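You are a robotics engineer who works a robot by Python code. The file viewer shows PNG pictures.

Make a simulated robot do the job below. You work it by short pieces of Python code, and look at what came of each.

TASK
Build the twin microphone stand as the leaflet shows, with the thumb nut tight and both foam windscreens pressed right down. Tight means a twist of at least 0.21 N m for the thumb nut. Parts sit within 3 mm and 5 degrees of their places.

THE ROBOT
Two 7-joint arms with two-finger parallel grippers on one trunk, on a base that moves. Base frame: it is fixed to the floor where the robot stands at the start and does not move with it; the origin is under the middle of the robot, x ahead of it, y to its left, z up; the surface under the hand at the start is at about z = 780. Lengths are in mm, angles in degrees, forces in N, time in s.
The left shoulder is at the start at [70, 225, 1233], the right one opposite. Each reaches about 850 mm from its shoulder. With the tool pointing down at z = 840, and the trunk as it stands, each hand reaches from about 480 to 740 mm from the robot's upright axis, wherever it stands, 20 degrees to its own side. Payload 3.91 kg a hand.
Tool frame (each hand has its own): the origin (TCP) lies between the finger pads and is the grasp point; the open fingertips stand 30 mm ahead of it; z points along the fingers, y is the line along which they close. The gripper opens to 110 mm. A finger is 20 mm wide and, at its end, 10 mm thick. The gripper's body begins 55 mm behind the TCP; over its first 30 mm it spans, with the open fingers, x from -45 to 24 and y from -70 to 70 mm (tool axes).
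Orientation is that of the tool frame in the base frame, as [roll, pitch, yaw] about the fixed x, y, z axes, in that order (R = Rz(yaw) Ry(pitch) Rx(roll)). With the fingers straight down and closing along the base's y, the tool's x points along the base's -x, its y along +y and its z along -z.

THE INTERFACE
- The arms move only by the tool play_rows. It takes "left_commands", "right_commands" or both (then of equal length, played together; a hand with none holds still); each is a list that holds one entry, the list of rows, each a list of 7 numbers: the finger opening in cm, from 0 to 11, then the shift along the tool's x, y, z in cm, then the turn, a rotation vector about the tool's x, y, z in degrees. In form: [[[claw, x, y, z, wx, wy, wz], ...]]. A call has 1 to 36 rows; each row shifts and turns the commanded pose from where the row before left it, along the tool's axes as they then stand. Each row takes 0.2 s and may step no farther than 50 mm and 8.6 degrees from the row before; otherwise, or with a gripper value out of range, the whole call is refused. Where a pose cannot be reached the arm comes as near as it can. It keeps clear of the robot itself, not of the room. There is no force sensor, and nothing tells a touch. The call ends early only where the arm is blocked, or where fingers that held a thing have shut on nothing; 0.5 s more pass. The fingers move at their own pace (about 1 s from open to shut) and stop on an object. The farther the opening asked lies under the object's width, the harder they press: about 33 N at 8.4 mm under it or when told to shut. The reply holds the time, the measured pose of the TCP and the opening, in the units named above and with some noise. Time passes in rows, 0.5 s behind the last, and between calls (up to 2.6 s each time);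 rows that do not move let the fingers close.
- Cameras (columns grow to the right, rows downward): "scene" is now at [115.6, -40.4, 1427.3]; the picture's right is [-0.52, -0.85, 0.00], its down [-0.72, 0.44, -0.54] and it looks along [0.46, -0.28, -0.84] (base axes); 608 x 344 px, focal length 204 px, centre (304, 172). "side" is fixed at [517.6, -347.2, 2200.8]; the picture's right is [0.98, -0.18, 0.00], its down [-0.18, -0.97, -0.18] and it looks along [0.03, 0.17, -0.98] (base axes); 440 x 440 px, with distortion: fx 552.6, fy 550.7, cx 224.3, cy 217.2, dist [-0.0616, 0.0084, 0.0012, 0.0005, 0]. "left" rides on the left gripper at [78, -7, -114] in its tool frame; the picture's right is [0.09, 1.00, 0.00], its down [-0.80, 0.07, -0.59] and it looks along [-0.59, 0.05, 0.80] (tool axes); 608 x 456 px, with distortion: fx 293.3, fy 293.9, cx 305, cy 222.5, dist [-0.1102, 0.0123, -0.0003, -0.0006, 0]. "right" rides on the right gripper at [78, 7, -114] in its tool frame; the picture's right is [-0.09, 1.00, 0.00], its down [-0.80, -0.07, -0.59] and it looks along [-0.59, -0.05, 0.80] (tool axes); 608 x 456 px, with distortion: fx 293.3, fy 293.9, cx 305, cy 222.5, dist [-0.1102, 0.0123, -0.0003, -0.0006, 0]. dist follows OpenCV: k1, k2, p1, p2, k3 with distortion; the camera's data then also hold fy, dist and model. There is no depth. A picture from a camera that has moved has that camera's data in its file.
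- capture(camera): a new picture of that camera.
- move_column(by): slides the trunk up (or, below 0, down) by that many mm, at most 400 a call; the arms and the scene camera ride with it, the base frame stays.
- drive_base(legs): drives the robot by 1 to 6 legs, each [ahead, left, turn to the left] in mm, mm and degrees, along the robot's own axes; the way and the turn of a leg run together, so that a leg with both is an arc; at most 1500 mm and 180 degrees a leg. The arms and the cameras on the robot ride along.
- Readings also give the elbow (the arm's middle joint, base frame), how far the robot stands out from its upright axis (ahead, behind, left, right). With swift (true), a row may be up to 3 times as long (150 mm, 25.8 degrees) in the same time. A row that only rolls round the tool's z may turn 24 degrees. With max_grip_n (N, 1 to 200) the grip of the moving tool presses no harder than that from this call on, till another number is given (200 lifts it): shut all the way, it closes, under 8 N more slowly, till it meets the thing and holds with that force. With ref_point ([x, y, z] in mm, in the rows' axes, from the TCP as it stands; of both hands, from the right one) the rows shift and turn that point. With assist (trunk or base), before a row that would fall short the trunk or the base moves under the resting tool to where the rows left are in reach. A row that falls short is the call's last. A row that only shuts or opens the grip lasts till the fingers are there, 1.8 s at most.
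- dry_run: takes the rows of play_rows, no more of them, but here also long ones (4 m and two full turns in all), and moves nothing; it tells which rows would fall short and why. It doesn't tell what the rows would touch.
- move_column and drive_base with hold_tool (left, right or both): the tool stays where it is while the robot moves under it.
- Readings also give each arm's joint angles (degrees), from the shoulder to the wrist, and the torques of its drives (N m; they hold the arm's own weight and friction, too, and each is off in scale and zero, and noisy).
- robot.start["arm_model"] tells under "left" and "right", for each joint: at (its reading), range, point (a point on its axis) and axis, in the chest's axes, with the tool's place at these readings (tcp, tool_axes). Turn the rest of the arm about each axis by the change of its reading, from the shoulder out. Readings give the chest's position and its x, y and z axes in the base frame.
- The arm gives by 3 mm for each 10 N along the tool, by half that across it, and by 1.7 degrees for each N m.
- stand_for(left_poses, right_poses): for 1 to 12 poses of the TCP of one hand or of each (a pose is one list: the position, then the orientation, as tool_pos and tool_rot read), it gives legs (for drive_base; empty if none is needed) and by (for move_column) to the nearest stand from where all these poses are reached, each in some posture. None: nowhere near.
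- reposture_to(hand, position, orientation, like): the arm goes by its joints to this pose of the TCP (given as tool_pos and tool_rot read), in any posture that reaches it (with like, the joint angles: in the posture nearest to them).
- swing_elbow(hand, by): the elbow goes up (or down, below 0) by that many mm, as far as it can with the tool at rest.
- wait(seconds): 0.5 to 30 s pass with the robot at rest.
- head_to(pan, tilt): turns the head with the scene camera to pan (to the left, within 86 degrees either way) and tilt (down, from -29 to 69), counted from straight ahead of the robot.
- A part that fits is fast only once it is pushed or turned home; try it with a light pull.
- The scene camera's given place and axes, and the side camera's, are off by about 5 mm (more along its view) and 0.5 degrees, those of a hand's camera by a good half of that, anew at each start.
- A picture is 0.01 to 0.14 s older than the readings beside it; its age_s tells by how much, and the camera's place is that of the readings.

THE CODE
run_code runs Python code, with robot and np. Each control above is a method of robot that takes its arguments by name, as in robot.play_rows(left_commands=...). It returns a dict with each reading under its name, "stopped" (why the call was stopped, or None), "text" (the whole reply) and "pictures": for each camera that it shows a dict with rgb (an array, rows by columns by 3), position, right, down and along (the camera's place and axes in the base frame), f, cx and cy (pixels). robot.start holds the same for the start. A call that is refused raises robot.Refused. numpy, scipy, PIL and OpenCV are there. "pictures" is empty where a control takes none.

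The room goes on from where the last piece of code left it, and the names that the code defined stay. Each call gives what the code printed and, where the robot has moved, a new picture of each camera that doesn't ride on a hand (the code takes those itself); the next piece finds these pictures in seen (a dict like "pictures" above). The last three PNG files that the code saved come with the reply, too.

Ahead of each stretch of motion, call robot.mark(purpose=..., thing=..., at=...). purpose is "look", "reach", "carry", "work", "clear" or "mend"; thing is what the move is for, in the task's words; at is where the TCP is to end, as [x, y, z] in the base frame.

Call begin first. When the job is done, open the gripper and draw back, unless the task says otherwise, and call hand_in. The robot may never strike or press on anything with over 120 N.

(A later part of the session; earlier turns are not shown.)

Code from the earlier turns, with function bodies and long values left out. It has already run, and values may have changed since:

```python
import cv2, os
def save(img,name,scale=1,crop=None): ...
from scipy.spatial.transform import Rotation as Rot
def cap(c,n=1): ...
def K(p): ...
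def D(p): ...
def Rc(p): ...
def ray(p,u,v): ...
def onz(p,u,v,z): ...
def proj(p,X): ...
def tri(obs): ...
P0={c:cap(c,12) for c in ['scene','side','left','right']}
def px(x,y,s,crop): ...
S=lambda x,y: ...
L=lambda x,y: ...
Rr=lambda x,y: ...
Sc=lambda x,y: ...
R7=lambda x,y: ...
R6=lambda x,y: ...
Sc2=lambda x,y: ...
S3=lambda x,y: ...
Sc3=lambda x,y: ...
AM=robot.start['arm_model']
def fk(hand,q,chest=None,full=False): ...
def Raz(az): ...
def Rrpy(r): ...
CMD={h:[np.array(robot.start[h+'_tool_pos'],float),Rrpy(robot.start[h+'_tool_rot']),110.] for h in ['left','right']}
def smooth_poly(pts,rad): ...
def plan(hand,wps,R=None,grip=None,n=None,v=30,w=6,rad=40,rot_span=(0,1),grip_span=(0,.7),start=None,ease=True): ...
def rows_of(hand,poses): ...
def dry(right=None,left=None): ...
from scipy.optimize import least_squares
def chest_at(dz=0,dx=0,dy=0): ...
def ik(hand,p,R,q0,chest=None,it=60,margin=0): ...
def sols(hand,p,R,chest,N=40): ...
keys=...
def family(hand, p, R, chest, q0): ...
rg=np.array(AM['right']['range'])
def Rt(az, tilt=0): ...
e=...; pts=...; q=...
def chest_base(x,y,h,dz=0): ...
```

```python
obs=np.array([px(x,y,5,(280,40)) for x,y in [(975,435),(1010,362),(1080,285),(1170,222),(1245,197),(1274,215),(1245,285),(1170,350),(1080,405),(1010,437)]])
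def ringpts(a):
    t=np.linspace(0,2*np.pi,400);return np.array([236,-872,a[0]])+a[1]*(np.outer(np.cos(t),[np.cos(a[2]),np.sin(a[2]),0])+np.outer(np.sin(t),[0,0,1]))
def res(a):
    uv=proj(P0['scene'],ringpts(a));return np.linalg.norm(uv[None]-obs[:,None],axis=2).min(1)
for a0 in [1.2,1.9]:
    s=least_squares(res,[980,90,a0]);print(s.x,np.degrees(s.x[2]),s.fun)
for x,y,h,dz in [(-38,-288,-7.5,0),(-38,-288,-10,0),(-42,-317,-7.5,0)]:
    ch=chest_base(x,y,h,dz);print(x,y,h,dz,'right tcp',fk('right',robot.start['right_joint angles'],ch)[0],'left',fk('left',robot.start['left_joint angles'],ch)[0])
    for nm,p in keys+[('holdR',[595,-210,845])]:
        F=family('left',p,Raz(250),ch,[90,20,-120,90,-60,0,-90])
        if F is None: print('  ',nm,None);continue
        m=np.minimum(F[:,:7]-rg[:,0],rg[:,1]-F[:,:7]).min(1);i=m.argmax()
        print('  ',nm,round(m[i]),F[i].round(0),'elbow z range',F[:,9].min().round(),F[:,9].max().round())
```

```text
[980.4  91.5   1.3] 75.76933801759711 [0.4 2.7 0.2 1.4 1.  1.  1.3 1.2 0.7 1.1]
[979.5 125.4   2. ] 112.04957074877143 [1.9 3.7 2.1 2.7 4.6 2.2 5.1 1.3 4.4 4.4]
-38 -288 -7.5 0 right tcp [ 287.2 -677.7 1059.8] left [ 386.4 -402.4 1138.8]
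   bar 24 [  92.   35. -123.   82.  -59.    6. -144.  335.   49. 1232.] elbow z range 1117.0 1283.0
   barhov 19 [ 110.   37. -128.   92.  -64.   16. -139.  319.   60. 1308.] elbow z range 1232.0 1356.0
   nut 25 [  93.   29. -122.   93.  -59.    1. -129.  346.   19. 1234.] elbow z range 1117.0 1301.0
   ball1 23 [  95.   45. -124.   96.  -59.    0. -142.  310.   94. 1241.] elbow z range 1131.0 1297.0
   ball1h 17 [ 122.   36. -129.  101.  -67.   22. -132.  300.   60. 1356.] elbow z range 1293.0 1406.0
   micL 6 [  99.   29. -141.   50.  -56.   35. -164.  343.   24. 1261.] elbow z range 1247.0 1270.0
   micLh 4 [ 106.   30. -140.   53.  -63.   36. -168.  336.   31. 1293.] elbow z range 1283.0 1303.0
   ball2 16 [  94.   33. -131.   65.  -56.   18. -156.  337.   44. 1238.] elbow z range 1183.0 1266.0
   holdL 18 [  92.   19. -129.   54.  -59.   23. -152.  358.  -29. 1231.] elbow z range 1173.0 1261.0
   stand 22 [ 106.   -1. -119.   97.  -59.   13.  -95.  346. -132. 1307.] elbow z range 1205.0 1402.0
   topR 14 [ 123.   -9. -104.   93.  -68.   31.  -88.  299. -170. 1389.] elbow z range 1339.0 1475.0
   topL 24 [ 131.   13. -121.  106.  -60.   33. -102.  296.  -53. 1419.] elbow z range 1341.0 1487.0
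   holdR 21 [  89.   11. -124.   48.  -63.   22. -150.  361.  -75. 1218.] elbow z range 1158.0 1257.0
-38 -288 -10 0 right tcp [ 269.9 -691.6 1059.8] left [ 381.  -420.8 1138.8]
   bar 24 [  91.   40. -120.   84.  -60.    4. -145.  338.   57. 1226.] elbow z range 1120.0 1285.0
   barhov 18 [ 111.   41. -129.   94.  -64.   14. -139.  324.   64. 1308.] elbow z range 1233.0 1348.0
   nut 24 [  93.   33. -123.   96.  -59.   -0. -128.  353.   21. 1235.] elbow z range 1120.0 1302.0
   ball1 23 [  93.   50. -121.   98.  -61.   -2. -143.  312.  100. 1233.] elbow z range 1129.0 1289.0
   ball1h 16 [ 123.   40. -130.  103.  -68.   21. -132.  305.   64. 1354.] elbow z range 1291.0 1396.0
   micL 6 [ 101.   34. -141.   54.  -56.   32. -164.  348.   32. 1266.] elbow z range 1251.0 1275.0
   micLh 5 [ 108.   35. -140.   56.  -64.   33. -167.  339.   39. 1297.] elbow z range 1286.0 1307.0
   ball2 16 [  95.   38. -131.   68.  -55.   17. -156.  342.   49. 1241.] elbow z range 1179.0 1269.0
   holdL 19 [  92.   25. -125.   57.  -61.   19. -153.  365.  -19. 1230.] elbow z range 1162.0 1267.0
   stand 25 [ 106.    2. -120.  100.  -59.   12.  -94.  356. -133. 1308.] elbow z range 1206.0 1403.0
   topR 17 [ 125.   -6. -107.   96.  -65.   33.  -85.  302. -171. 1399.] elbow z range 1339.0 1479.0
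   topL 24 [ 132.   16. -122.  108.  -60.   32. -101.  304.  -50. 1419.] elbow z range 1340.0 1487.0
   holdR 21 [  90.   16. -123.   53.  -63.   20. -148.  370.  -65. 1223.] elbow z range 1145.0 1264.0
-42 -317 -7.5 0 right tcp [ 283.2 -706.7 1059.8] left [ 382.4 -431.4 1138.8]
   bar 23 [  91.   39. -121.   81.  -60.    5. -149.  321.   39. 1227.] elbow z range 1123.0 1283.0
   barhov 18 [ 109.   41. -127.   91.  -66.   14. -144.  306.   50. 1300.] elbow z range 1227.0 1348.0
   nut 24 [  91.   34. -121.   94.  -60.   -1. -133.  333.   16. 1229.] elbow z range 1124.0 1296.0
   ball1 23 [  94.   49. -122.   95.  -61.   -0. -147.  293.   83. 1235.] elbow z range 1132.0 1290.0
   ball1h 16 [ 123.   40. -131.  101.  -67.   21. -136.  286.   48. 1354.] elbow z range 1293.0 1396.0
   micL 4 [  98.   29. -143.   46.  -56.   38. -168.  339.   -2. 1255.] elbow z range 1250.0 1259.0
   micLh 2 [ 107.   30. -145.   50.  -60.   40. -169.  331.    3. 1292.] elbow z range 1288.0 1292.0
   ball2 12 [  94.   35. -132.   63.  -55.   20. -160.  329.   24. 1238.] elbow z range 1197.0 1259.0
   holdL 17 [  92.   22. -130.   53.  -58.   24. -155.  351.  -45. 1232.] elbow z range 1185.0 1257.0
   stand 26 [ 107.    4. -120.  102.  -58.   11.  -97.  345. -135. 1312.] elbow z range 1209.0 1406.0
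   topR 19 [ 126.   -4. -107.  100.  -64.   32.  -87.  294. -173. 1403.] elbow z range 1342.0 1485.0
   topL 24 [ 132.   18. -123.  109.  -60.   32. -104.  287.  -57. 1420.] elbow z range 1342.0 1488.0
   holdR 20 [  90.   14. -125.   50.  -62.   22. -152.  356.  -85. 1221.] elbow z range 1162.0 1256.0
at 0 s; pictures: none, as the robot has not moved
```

```python
LOG=[];PICS={}
def show(r,hands=('left',)):
    global LAST
    LAST=r;LOG.append({k:v for k,v in r.items() if k!='pictures'})
    print('t',r['time'],'stopped:',r['stopped'])
    for h in hands:
        print(h,r[h+'_tool_pos'],r[h+'_tool_rot'],'grip',r[h+'_gripper_width'],'| cmd',CMD[h][0],'\n  q',r[h+'_joint angles'],'tau',r[h+'_joint torques'],'elbow',r[h+'_elbow'],'chest',r['chest position'])
robot.mark(purpose='reach',thing='red cross bar (step to where tray and stand are in reach)',at=[385,-390,1138])
r=robot.drive_base(legs=[[-17,-273,-8]])
print(r['text']);show(r,('left','right'));print(r['pictures'].keys())
PICS['L1']=cap('left',10);PICS['R1']=cap('right',10)
save(PICS['L1']['rgb'],'a.png',2);save(PICS['R1']['rgb'],'b.png',2)
```

```text
time: 2.8
left_tool_pos: [392.0, -391.9, 1137.0]
left_tool_rot: [179.8, 0.0, 172.2]
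left_gripper_width: 110.1
left_joint angles: [143.8, -3.3, -122.4, 91.8, -51.2, 52.5, -172.1]
left_joint torques: [13.06, 5.99, 4.09, -5.85, 0.11, 0.04, -0.08]
left_elbow: [241.9, -116.9, 1467.3]
right_tool_pos: [290.4, -666.4, 1058.9]
right_tool_rot: [179.8, -0.1, 172.2]
right_gripper_width: 110.1
right_joint angles: [-15.5, 116.3, 21.6, 123.7, -78.7, 23.1, 134.6]
right_joint torques: [9.15, 10.9, 6.85, -3.07, 0.06, 0.12, 0.05]
right_elbow: [20.2, -774.5, 1364.2]
trunk travel left (down, up): [-728.0, 212.0]
robot x, y, heading: [-35.5, -270.3, -7.8]
stands out: [486.0, 265.0, 285.0, 574.0]
chest position: [-31.9, -274.6, 1232.9]
chest axes: [[0.9907, -0.136, -0.0033], [0.136, 0.9907, 0.0024], [0.0029, -0.0028, 1.0]]
head pan, tilt: [-31.7, 57.4]
t 2.8 stopped: None
left [392.0, -391.9, 1137.0] [179.8, 0.0, 172.2] grip 110.1 | cmd [ 439.3  -60.3 1137.5] 
  q [143.8, -3.3, -122.4, 91.8, -51.2, 52.5, -172.1] tau [13.06, 5.99, 4.09, -5.85, 0.11, 0.04, -0.08] elbow [241.9, -116.9, 1467.3] chest [-31.9, -274.6, 1232.9]
right [290.4, -666.4, 1058.9] [179.8, -0.1, 172.2] grip 110.1 | cmd [ 378.6 -346.8 1058.1] 
  q [-15.5, 116.3, 21.6, 123.7, -78.7, 23.1, 134.6] tau [9.15, 10.9, 6.85, -3.07, 0.06, 0.12, 0.05] elbow [20.2, -774.5, 1364.2] chest [-31.9, -274.6, 1232.9]
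dict_keys([])
at 3 s; pictures: scene, side, a.png, b.png
```

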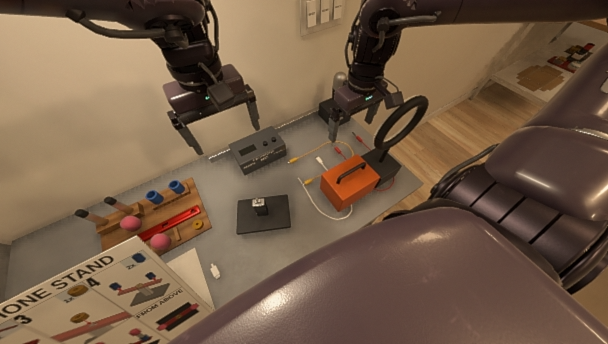

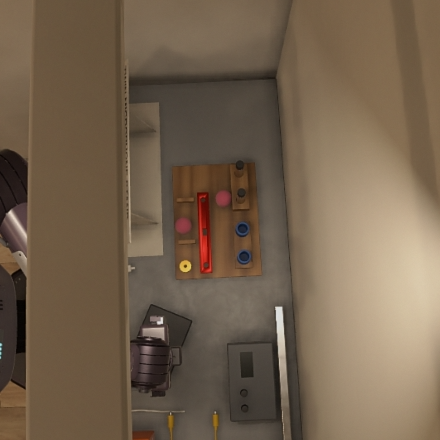

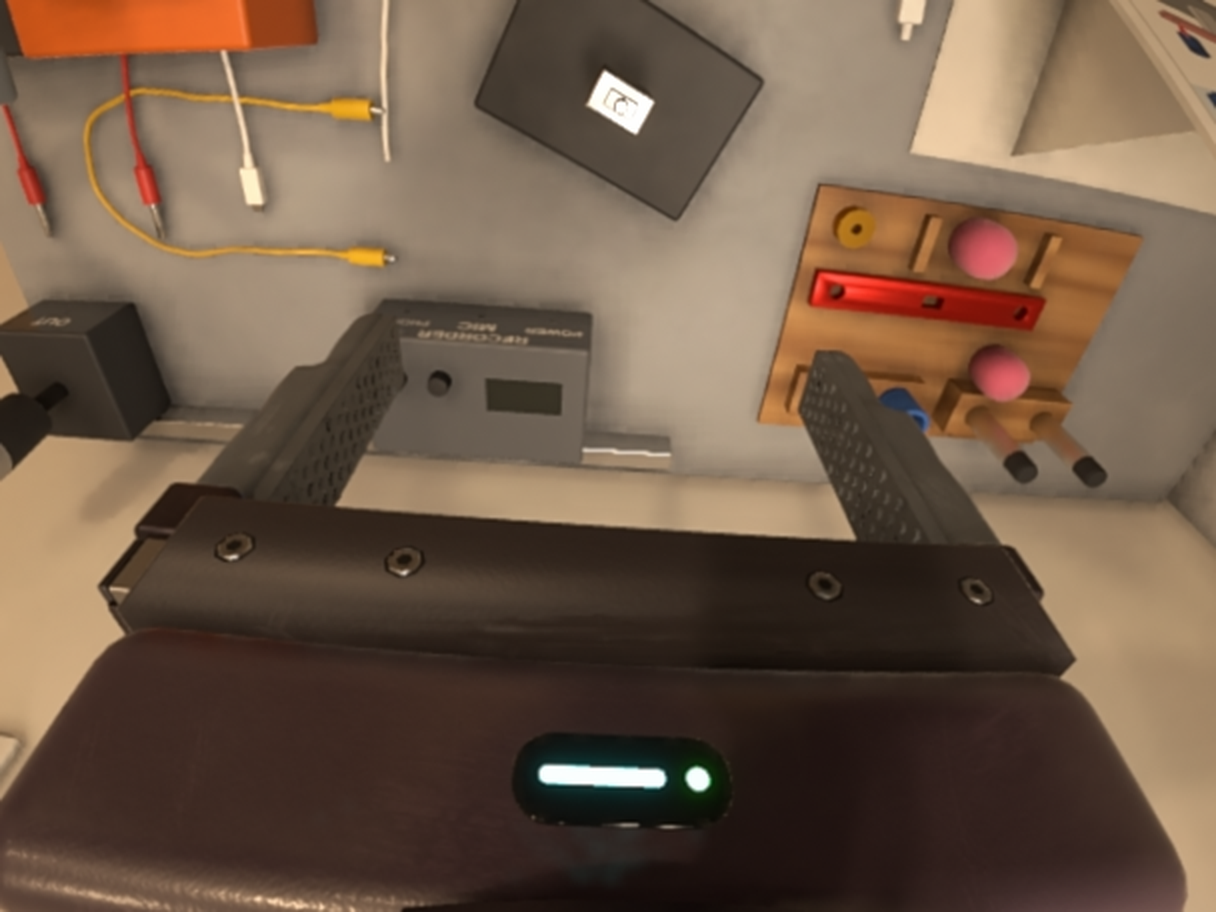

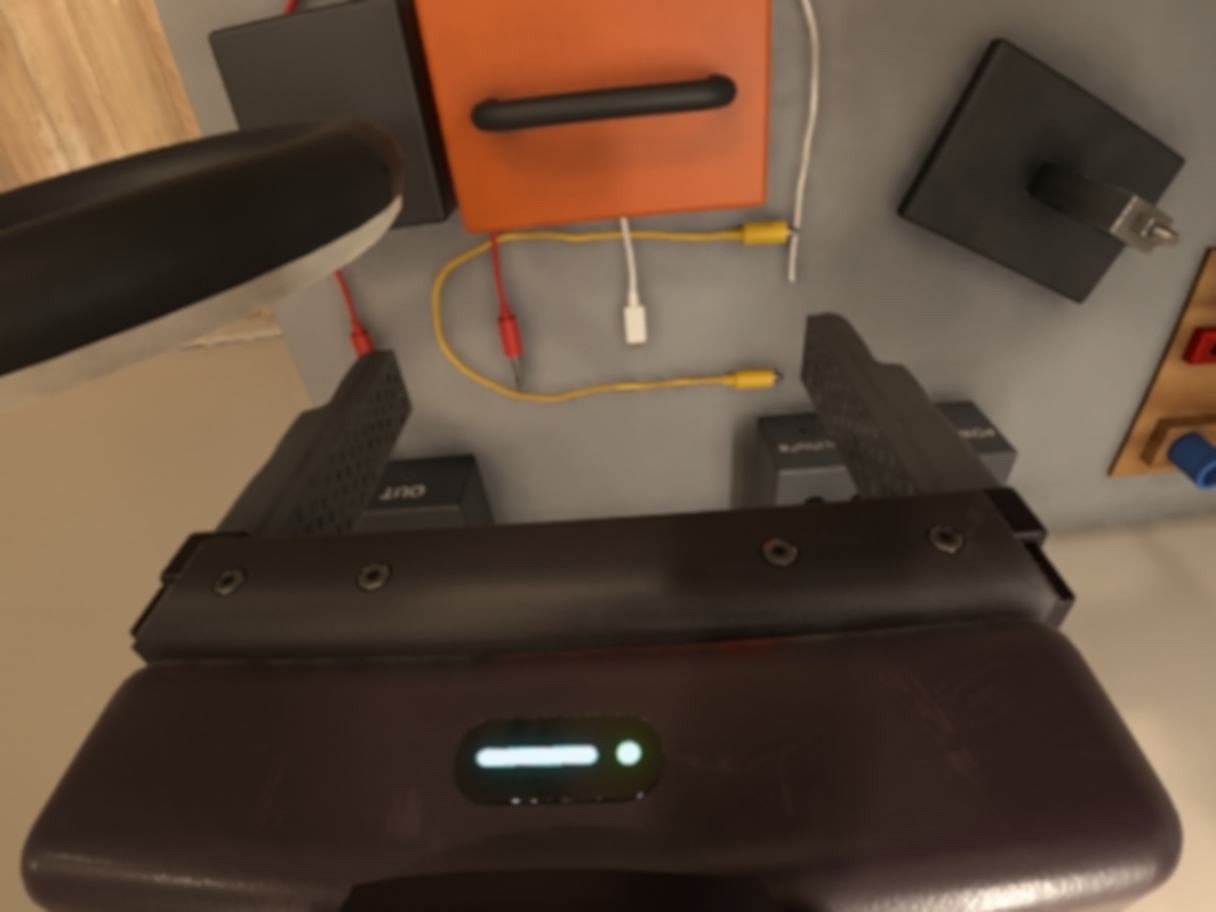

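```python
def cap(c,n=10):
    acc=None;ps=[];Rs=[]
    for i in range(n):
        r=robot.capture(camera=c); p=r['pictures'][c]
        acc=p['rgb'].astype(float) if acc is None else acc+p['rgb'];ps.append(p['position']);Rs.append(Rc(p))
    p=dict(p); p['rgb']=np.clip(acc/n+.5,0,255).astype(np.uint8); p['f32']=(acc/n).astype(np.float32)
    p['position']=np.mean(ps,0);p['sd']=np.std(ps,0);R=Rot.from_matrix(np.array(Rs)).mean().as_matrix();p['right'],p['down'],p['along']=R.T
    return p
np.set_printoptions(precision=2)
for c,k in [('left','L1'),('right','R1'),('scene','C1'),('side','S1')]:
    PICS[k]=cap(c,12);print(k,PICS[k]['position'],PICS[k]['sd'])
PICS['L0']=P0['left'];PICS['R0']=P0['right'];PICS['C0']=P0['scene'];PICS['S0']=P0['side']
for k,rr,h in [('L0',robot.start,'left'),('L1',LAST,'left'),('R0',robot.start,'right'),('R1',LAST,'right')]:
    R=Rrpy(rr[h+'_tool_rot']);print(k,R.T@(PICS[k]['position']-rr[h+'_tool_pos']),(R.T@Rc(PICS[k])).T.ravel()*100)
save(PICS['L1']['rgb'],'a.png',8,(230,0,390,120))
save(PICS['L1']['rgb'],'b.png',7,(370,85,580,250))
save(PICS['R1']['rgb'],'c.png',8,(440,10,608,160))
```

```text
L1 [ 314.  -389.4 1252.4] [0. 0. 0.]
R1 [ 213.9 -648.7 1170.7] [0. 0. 0.]
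C1 [  73.  -327.9 1427.3] [0. 0. 0.]
S1 [ 517.6 -347.2 2200.8] [0. 0. 0.]
L0 [  77.2   -6.5 -113.5] [  8.64  99.63  -0.22 -80.21   6.83 -59.34 -59.1    5.3   80.49]
L1 [  77.62   -7.71 -115.43] [  8.78  99.61   0.4  -80.24   7.31 -59.23 -59.03   4.88  80.57]
R0 [  80.1    7.8 -112.7] [ -8.82  99.61  -0.06 -80.07  -7.14 -59.5  -59.27  -5.2   80.38]
R1 [  78.39    7.54 -111.64] [ -8.81  99.61   0.15 -80.1   -6.99 -59.45 -59.21  -5.36  80.41]
at 3 s; pictures: a.png, b.png, c.png
```

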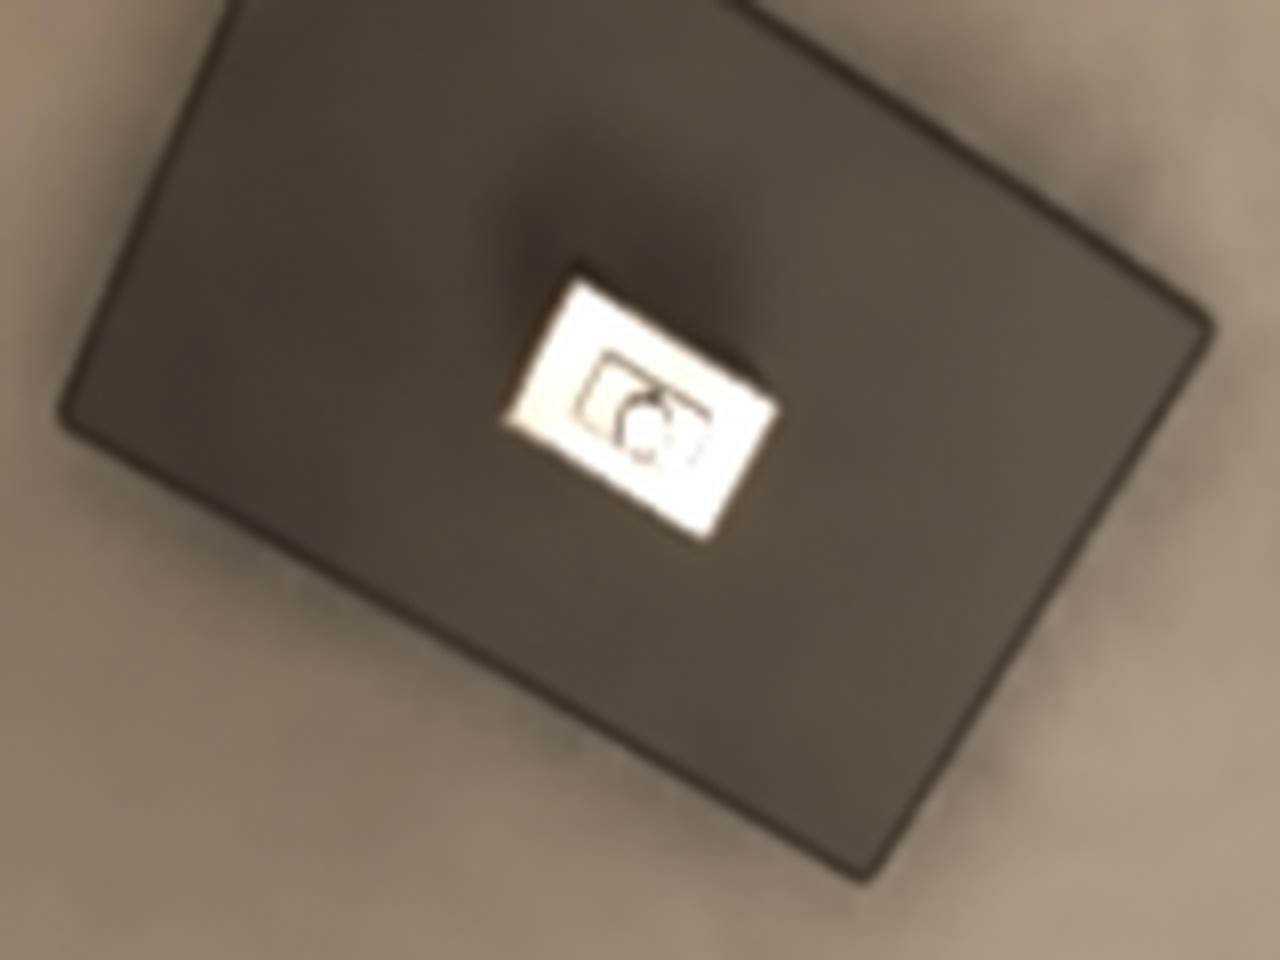

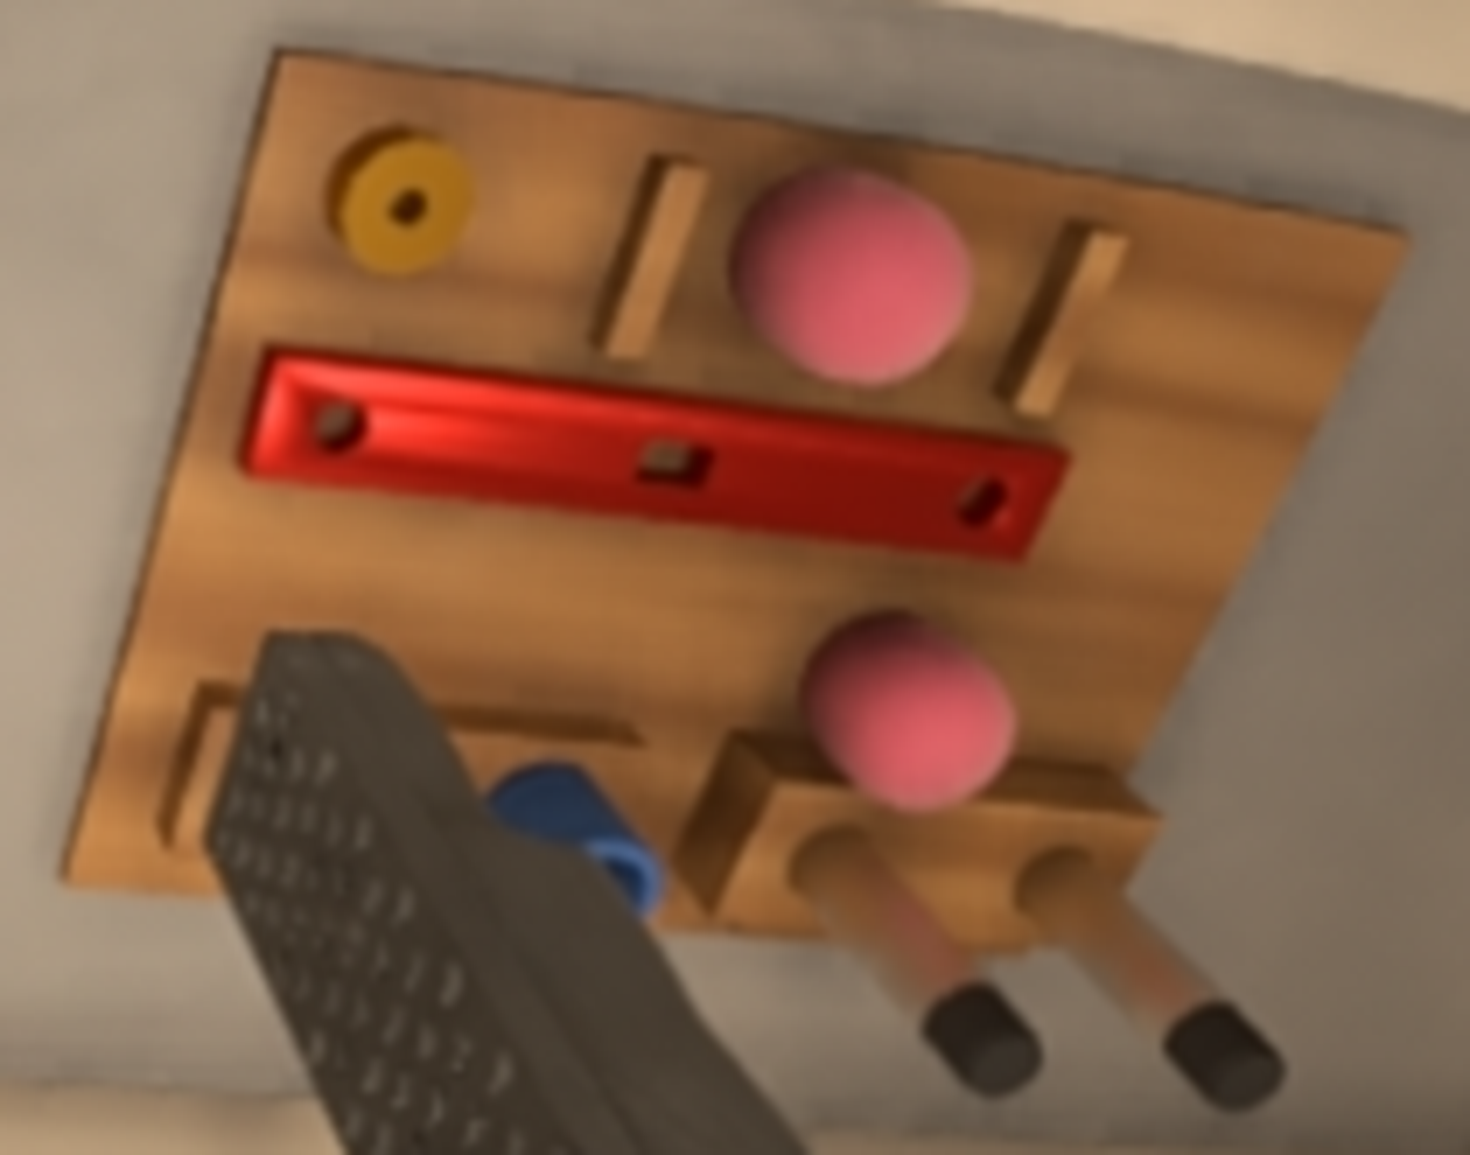

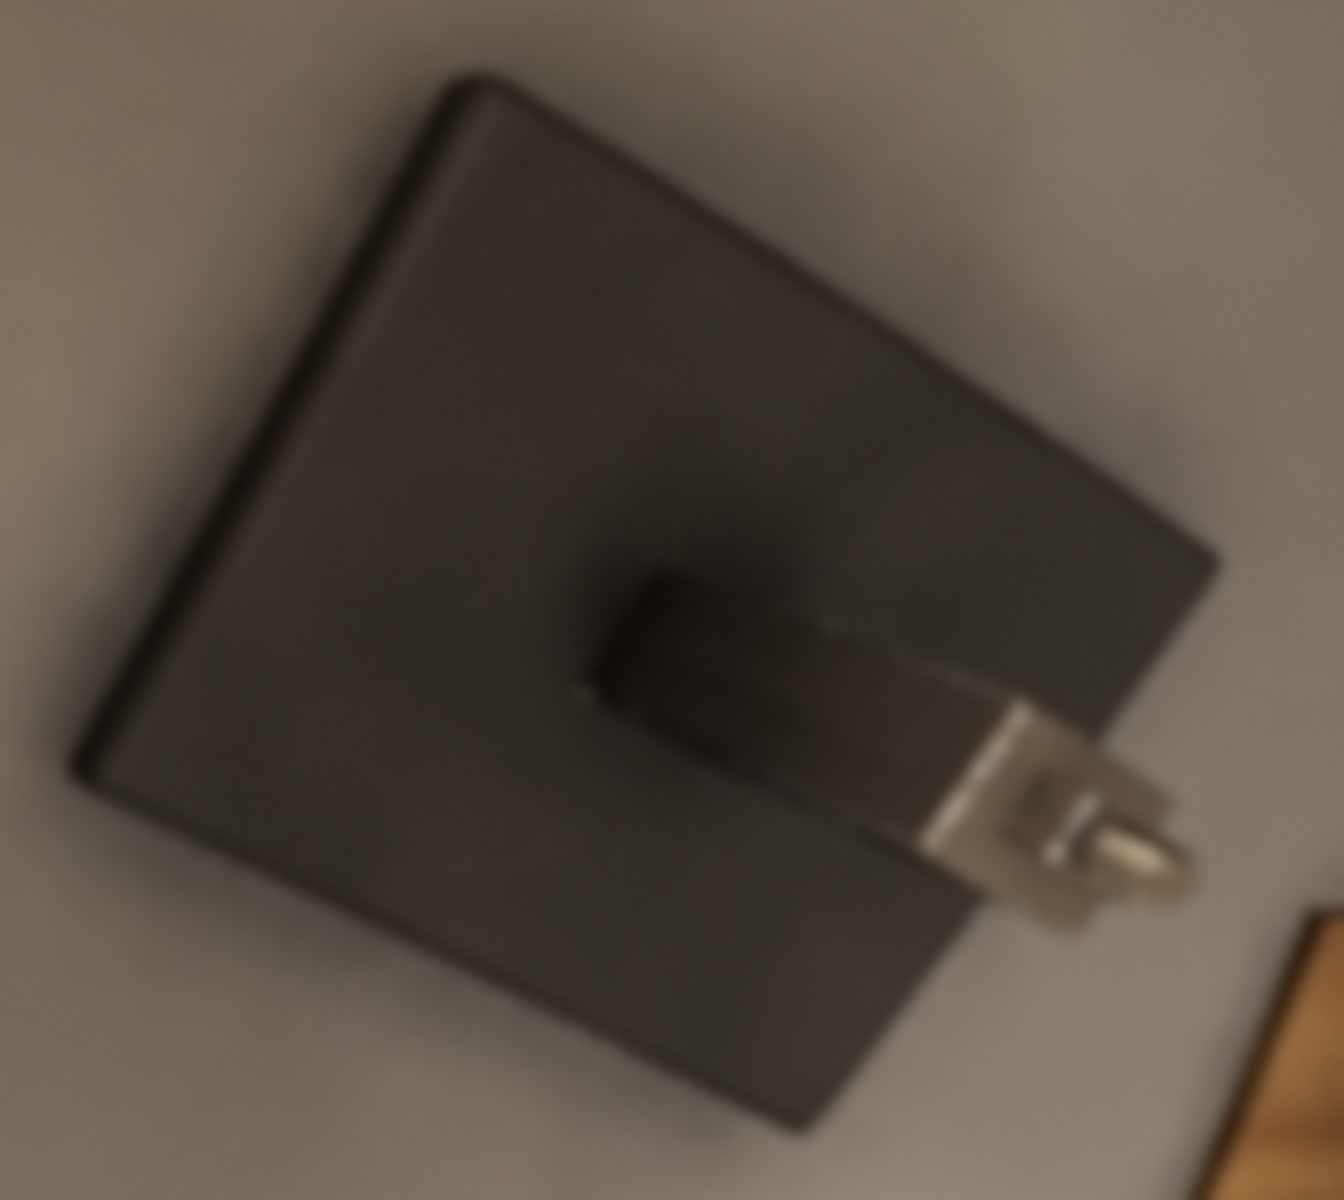

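```python
OBS={}
def add(pic,s,crop,**pts):
    for k,(x,y) in pts.items(): OBS.setdefault(k,{})[pic]=px(x,y,s,crop)
add('S0',6,(120,140),nut=(392,756),bhR=(516,750),bmid=(508,552),bhL=(497,360),holdL=(735,531),holdR=(746,698),micR=(729,313),micL=(719,146),tray1=(337,835),tray3=(851,810),tray4=(808,137),bc1=(430,1086),bc2=(277,1463))
add('L0',6,(170,40),nut=(202,224),bhR=(199,436),bmid=(528,501),bhL=(848,569),holdL=(450,897),micR=(737,1082),micL=(1011,1130),tray1=(101,80),tray2=(1288,348),tray4=(1045,1035),bar1=(131,364),bar2=(935,525),bar3=(909,633),bar4=(123,475))
add('L0',2,(0,0),bc1=(230,133))
add('R0',6,(355,100),nut=(356,232),bmid=(638,458),bhL=(946,477),holdR=(308,868),micL=(1210,1040),tray1=(223,84),tray2=(1366,201),tray3=(68,852),bar1=(229,373),bar2=(1031,427),bar3=(986,529),bar4=(217,489))
add('R0',7,(180,0),bc1=(905,962),bc2=(62,562),bc3=(1215,405),stud=(535,602),post1=(640,697),post2=(706,552),post3=(472,433),post4=(415,583))
add('L1',8,(230,0),bc1=(865,880),bc2=(62,420),bc3=(1212,325),stud=(647,428),post1=(705,541),post2=(780,408),post3=(577,277),post4=(505,420))
add('L1',7,(370,85),nut=(407,206),bhR=(341,426),bmid=(674,464),bhL=(983,500),micR=(1004,1066),micL=(1246,1078),tray1=(279,52),tray2=(1409,236),tray3=(65,882),bar1=(273,353),bar2=(1071,455),bar3=(1023,561),bar4=(249,477))
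add('R1',8,(440,10),bc1=(803,1132),bc2=(92,782),bc3=(1220,563),stud=(1170,875),post1=(1075,940),post2=(1176,797),post3=(1020,702),post4=(921,848))
add('C0',5,(280,40),bc1=(234,627),bc2=(457,627),bc3=(242,761))
add('C0',5,(70,130),holdL=(933,100),holdR=(1024,70),micR=(798,84),micL=(693,119),tray3=(1060,58))
CAL={c:np.zeros(6) for c in 'LRCS'};PT={}
def cor(k,cal=None):
    p=dict(PICS[k]);c=(cal or CAL)[k[0]];R=Rc(p);R=Rot.from_matrix(R).as_matrix()
    p['position']=p['position']+R@c[:3];R=R@Rot.from_rotvec(np.radians(c[3:])).as_matrix();p['right'],p['down'],p['along']=R.T
    return p
def BA(verbose=True,extra=None):
    names=[k for k in OBS if len(OBS[k])>1];pics=sorted({p for k in names for p in OBS[k]})
    x0=np.r_[np.concatenate([CAL[c] for c in 'LRCS']),np.concatenate([tri([(cor(p),*uv) for p,uv in OBS[k].items()])[0] for k in names])]
    idx={p:[i for i,k in enumerate(names) if p in OBS[k]] for p in pics};uv={p:np.array([OBS[names[i]][p] for i in idx[p]]) for p in pics}
    pri=np.r_[[2,2,2,.2,.2,.2]*2,[4,4,6,.4,.4,.4]*2]
    def f(x,split=False):
        cal={c:x[6*i:6*i+6] for i,c in enumerate('LRCS')};X=x[24:].reshape(-1,3)
        rs={p:(proj(cor(p,cal),X[idx[p]])-uv[p]) for p in pics}
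        if split:return rs
        return np.r_[np.concatenate([v.ravel() for v in rs.values()])/.3,x[:24]/pri,extra(cal,dict(zip(names,X))) if extra else []]
    s=least_squares(f,x0,loss='soft_l1',f_scale=2,x_scale='jac');sd=np.sqrt(np.diag(np.linalg.inv(s.jac.T@s.jac)))
    for i,c in enumerate('LRCS'):CAL[c]=s.x[6*i:6*i+6];print(c,CAL[c],'+-',sd[6*i:6*i+6])
    for i,k in enumerate(names):
        PT[k]=s.x[24+3*i:27+3*i]
        if verbose:print(k,PT[k],sd[24+3*i:27+3*i])
    rs=f(s.x,True)
    print({p:(round(float(np.sqrt((v**2).mean())),2),names[idx[p][np.abs(v).max(1).argmax()]],round(float(np.abs(v).max()),1)) for p,v in rs.items()})
BA()
```

```text
L [ 1.74 -1.59  0.22 -0.03 -0.53 -0.2 ] +- [1.49 1.56 1.41 0.15 0.09 0.04]
R [ 0.66  0.95  0.13  0.2  -0.43  0.04] +- [1.45 1.51 1.43 0.16 0.14 0.06]
C [ 2.79 -2.2   2.26 -0.07  0.35  0.19] +- [3.38 3.08 2.02 0.24 0.26 0.13]
S [ 0.52  0.16 -8.63 -0.13  0.23  0.24] +- [3.6  3.49 2.72 0.15 0.16 0.1 ]
nut [ 446.33 -209.01  799.03] [1.85 1.7  1.64]
bhR [ 498.55 -215.28  796.42] [1.91 1.76 1.76]
bmid [ 510.35 -130.25  795.28] [1.91 1.75 1.7 ]
bhL [521.32 -45.61 795.05] [1.93 1.76 1.78]
holdL [ 605.56 -145.67  838.53] [2.05 1.82 2.15]
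holdR [ 596.75 -215.16  838.47] [2.04 1.81 1.87]
micR [616.7  -65.05 897.91] [1.9  1.76 1.76]
micL [626.45   4.75 895.89] [1.93 1.77 1.79]
tray1 [ 416.7 -236.6  782.3] [1.85 1.69 1.68]
tray3 [ 635.91 -265.15  780.84] [2.18 1.9  2.09]
tray4 [675.53  33.34 779.1 ] [2.34 1.97 2.83]
bc1 [ 437.32 -347.81  790.21] [1.88 1.75 1.57]
bc2 [ 348.26 -488.17  793.37] [1.83 1.73 1.58]
tray2 [457.79  63.   778.02] [1.93 1.75 1.96]
bar1 [ 482.22 -232.88  791.86] [1.91 1.74 1.7 ]
bar2 [509.75 -23.82 792.15] [1.96 1.78 1.85]
bar3 [538.89 -27.27 792.92] [1.98 1.79 1.85]
bar4 [ 509.49 -235.96  798.41] [1.93 1.76 1.71]
bc3 [ 343.68 -287.81  790.68] [1.8  1.6  1.76]
stud [ 346.43 -387.09  899.17] [1.65 1.58 1.52]
post1 [ 364.28 -378.98  877.05] [1.69 1.61 1.55]
post2 [ 346.47 -367.45  876.43] [1.68 1.59 1.57]
post3 [ 328.56 -395.78  876.96] [1.67 1.59 1.52]
post4 [ 346.35 -406.99  877.48] [1.68 1.61 1.51]
{'C0': (0.23, 'tray3', 0.6), 'L0': (0.26, 'bc1', 0.8), 'L1': (0.26, 'bc1', 0.8), 'R0': (0.22, 'tray2', 0.6), 'R1': (0.31, 'post2', 0.8), 'S0': (0.14, 'nut', 0.3)}
at 3 s; pictures: none, as the robot has not moved
```

```python
MR=Rot.from_matrix(np.array([[0.0872,0.9962,0],[-0.8022,0.0702,-0.5929],[-0.5906,0.0517,0.8053]]).T).as_matrix();MP=np.array([77.7,-6.9,-114.2])
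def toolpose(p):
    R=Rot.from_matrix(Rc(p)).as_matrix()@MR.T;return p['position']-R@MP,R
def toolcam():
    p=dict(PICS['L1']);c=CAL['L'];p['position']=MP+MR@c[:3];R=MR@Rot.from_rotvec(np.radians(c[3:])).as_matrix();p['right'],p['down'],p['along']=R.T;return p
tc=toolcam()
for x,y in [(815,352),(848,355),(882,403),(908,412),(990,540),(392,316),(362,317),(322,364),(292,369),(200,480)]:
    o,d=ray(tc,*px(x,y,2,(0,0)));print((x,y),o+d*(10-o[0])/d[0])
def ortho(k,c,z,az,size,s=5,pic=None):
    p=pic or cor(k);a=np.radians(az);eu=np.array([np.cos(a),np.sin(a),0]);ev=np.array([np.sin(a),-np.cos(a),0])
    W,H=int(size[0]*s),int(size[1]*s);gx,gy=np.meshgrid((np.arange(W)-W/2)/s,(np.arange(H)-H/2)/s)
    X=np.array([c[0],c[1],z])+gx[...,None]*eu+gy[...,None]*ev
    uv=fproj(p,X.reshape(-1,3)).reshape(H,W,2).astype(np.float32)
    return np.clip(cv2.remap(p['f32'],uv[...,0],uv[...,1],cv2.INTER_CUBIC),0,255).astype(np.uint8)
def fproj(p,X):
    Xc=(np.atleast_2d(np.array(X,float))-p['position'])@Rc(p);x=Xc[:,0]/Xc[:,2];y=Xc[:,1]/Xc[:,2];k1,k2,p1,p2,k3=D(p);r2=x*x+y*y;g=1+k1*r2+k2*r2*r2
    return np.stack([p['cx']+p['f']*(x*g+2*p1*x*y+p2*(r2+2*x*x)),p['cy']+p.get('fy',p['f'])*(y*g+p1*(r2+2*y*y)+2*p2*x*y)],1)
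proj=fproj
for nm,o in {'ball1':[('S0',381,514,6,(120,140)),('L0',620,321,6,(170,40)),('L1',850,276,7,(370,85)),('R0',807,279,6,(355,100))],'ball2':[('S0',620,351,6,(120,140)),('L0',797,766,6,(170,40)),('L1',908,710,7,(370,85)),('R0',878,678,6,(355,100))],
  'rib1a':[('L0',435,388,6,(170,40)),('L1',606,356,7,(370,85))],'rib1b':[('L0',472,393,6,(170,40)),('L1',641,360,7,(370,85))],'rib2a':[('L0',864,482,6,(170,40)),('L1',1015,411,7,(370,85))]}.items():
    X,e=tri([(cor(k),*px(x,y,s,c)) for k,x,y,s,c in o]);PT[nm]=X;d=X-PT['bmid'];a=np.radians(-7.64);print(nm,X,np.round(e,1),'u,v',d[0]*np.cos(a)+d[1]*np.sin(a),-d[0]*np.sin(a)+d[1]*np.cos(a))
save(PICS['L1']['rgb'],'a.png',3.5,(70,140,520,310))
```

```text
(815, 352) [10.   56.04 31.25]
(848, 355) [10.   65.75 31.4 ]
(882, 403) [10.   66.27  6.52]
(908, 412) [10.   71.84  3.33]
(990, 540) [ 10.    70.47 -39.93]
(392, 316) [ 10.   -60.11  32.26]
(362, 317) [ 10.   -67.78  30.44]
(322, 364) [ 10.   -67.91   4.26]
(292, 369) [ 10.   -73.77   1.12]
(200, 480) [ 10.   -72.98 -38.56]
ball1 [ 460.1  -106.16  807.95] [0.3 0.2 0.3 0.2] u,v -53.00393269574914 17.20125817020989
ball2 [574.23 -54.53 806.5 ] [0.7 0.3 0.4 0.4] u,v 53.24416553505011 83.53981383204042
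rib1a [ 482.81 -153.84  795.37] [0.2 0.2] u,v -24.15440018509009 -27.03501241047165
rib1b [ 483.88 -144.64  794.65] [0.5 0.5] u,v -24.32202986293254 -17.775267535330034
rib2a [498.47 -43.45 792.96] [0.2 0.2] u,v -23.30971155376128 84.44990048378966
at 3 s; pictures: a.png
```

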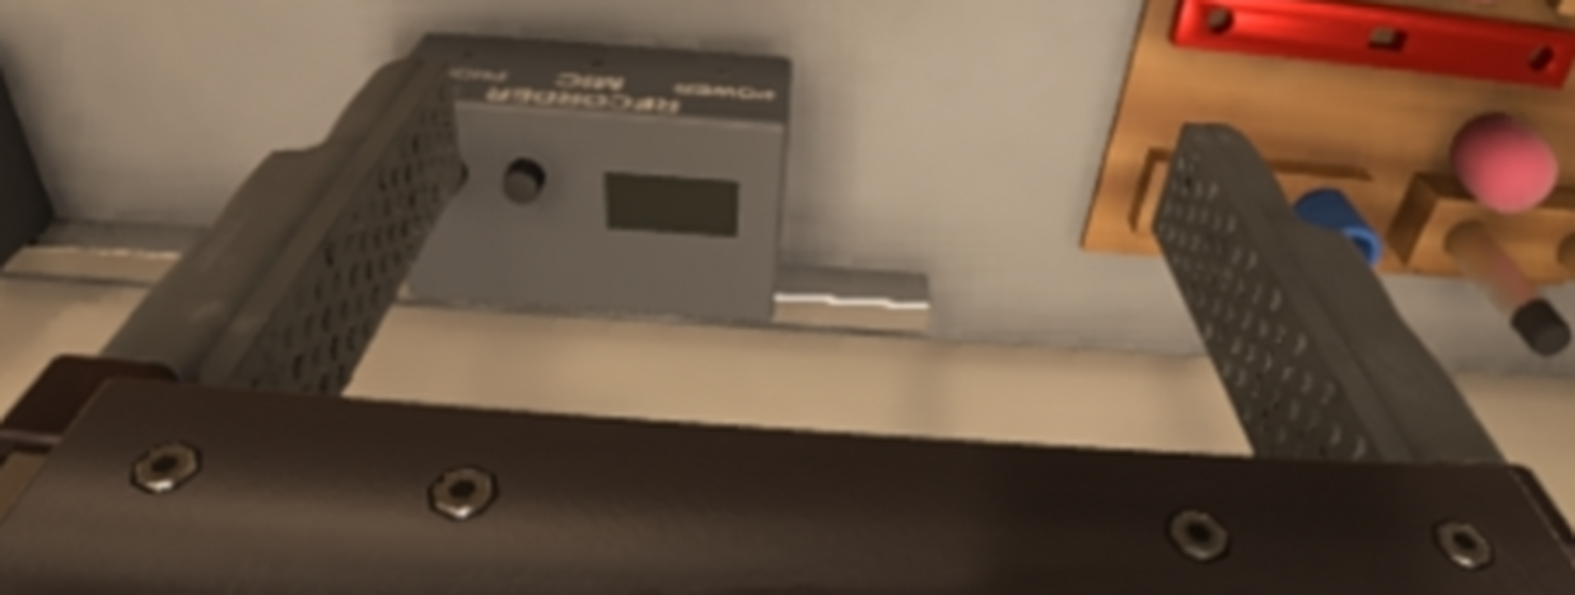

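```python
PAIRS=[(robot.start,PICS['L0']),(LAST,PICS['L1'])]
p,R=toolpose(PICS['L1']);print(p,Rot.from_matrix(R).as_euler('xyz',degrees=True))
CMD['left']=[p,R,110.]
CMD['right']=[np.array(LAST['right_tool_pos'],float),Rrpy(LAST['right_tool_rot']),110.]
def leaf_clear(r):
    pos,R,pts,axs=fk('left',r['left_joint angles'],r,True)
    A=np.linspace([350,-162,1046],[405,258,1046],60);B=np.vstack([np.linspace(pts[3],pts[4],30),np.linspace(pts[4],pts[5],10),np.linspace(pts[5],pos,20)])
    return np.linalg.norm(A[:,None]-B[None],axis=2).min()
NP=[2]
def go(poses,pic=True,**kw):
    rows=rows_of('left',poses)
    d=robot.dry_run(left_commands=rows)
    if 'every row is in reach' not in d['text']: print('DRY:',d['text']);raise RuntimeError('not in reach')
    r=robot.play_rows(left_commands=rows,**kw);CMD['left']=[np.array(poses[-1][0],float),poses[-1][1].copy(),poses[-1][2]]
    show(r)
    if r['stopped']:print(r['text'])
    k='L%d'%NP[0];NP[0]+=1;PICS[k]=cap('left',8 if pic else 1);PAIRS.append((LOG[-1],PICS[k]));PICS[k]['cmd']=list(CMD['left'])
    p,R=toolpose(PICS[k]);print(' ',k,'tool by cam',p,'dev',p-CMD['left'][0],'rot dev (base)',np.degrees(Rot.from_matrix(R@CMD['left'][1].T).as_rotvec()),'leaflet',round(leaf_clear(r)))
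    if r['stopped']:raise RuntimeError('stopped')
    return k
robot.mark(purpose='reach',thing='red cross bar',at=[510,-133,816])
k=go(plan('left',[[508,-150,950],[510,-133,875]],Raz(262.4),grip=38,rad=70,rot_span=(0,.85),v=32,w=6.5))
save(PICS[k]['rgb'],'a.png',2.5)
```

```text
[ 391.86 -393.12 1138.16] [-179.97   -0.02  172.24]
t 7.9 stopped: None
left [507.9, -130.3, 875.8] [179.8, 0.0, -97.9] grip 38.0 | cmd [ 510. -133.  875.] 
  q [101.0, 35.0, -124.6, 88.6, -62.0, 9.8, -126.8] tau [17.19, -0.74, 7.4, -0.8, -0.06, 0.0, 0.02] elbow [337.6, 67.7, 1269.4] chest [-31.5, -272.7, 1233.8]
  L2 tool by cam [ 508.56 -130.11  875.54] dev [-1.44  2.89  0.54] rot dev (base) [ 0.19  0.3  -0.23] leaflet 150
at 8 s; pictures: scene, side, a.png
```

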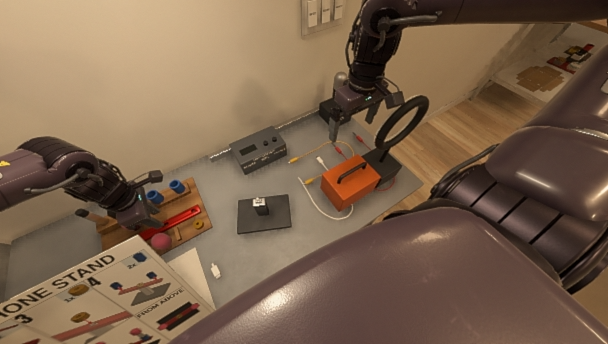

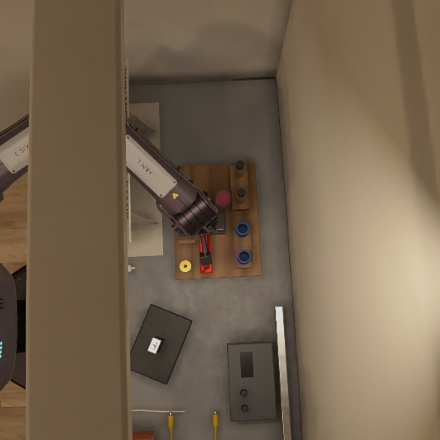

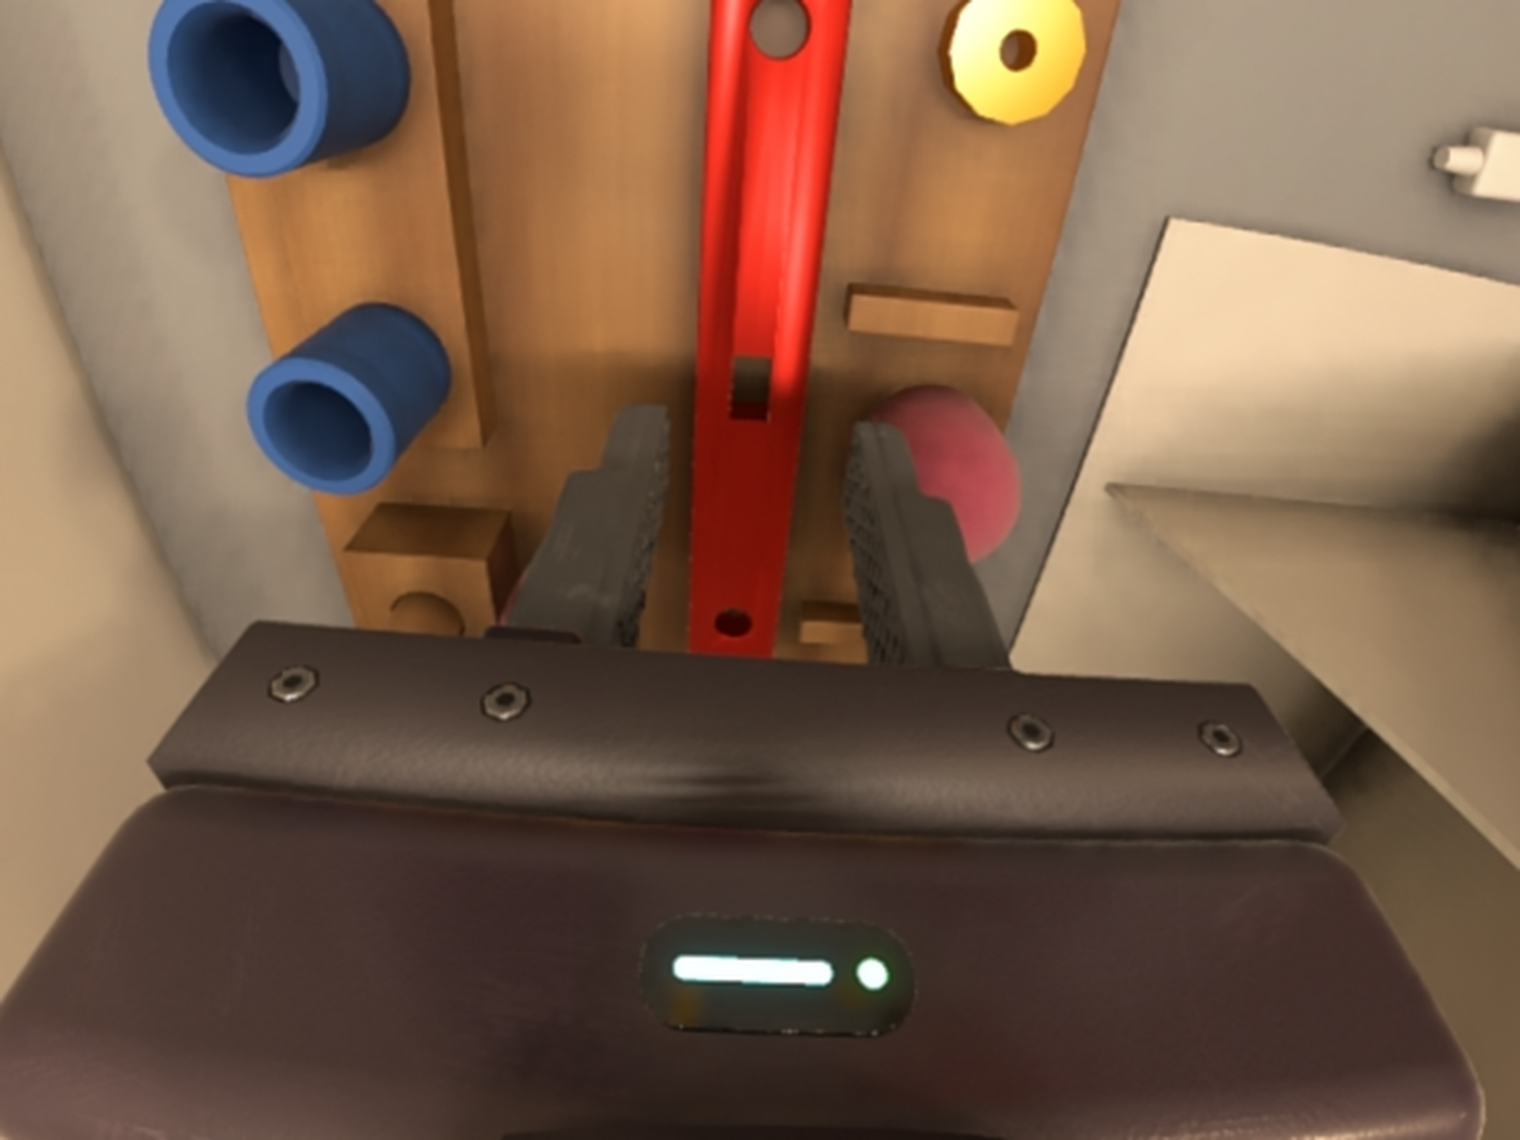

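```python
save(PICS['L2']['rgb'],'a.png',8,(230,105,420,270))
save(PICS['L2']['rgb'],'b.png',8,(270,0,480,100))
save(PICS['L2']['rgb'],'c.png',5.5,(50,0,215,260))
for k in ['nut','bhR','bmid','bhL','holdL','holdR']: print(k,(proj(cor('L2'),PT[k])[0]+.5)*2.5-.5)
```

```text
nut [1024.72   37.82]
bhR [788.11  12.16]
bmid [756.65 372.29]
bhL [739.02 606.15]
holdL [338.21 408.69]
holdR [259.3   65.91]
at 8 s; pictures: a.png, b.png, c.png
```

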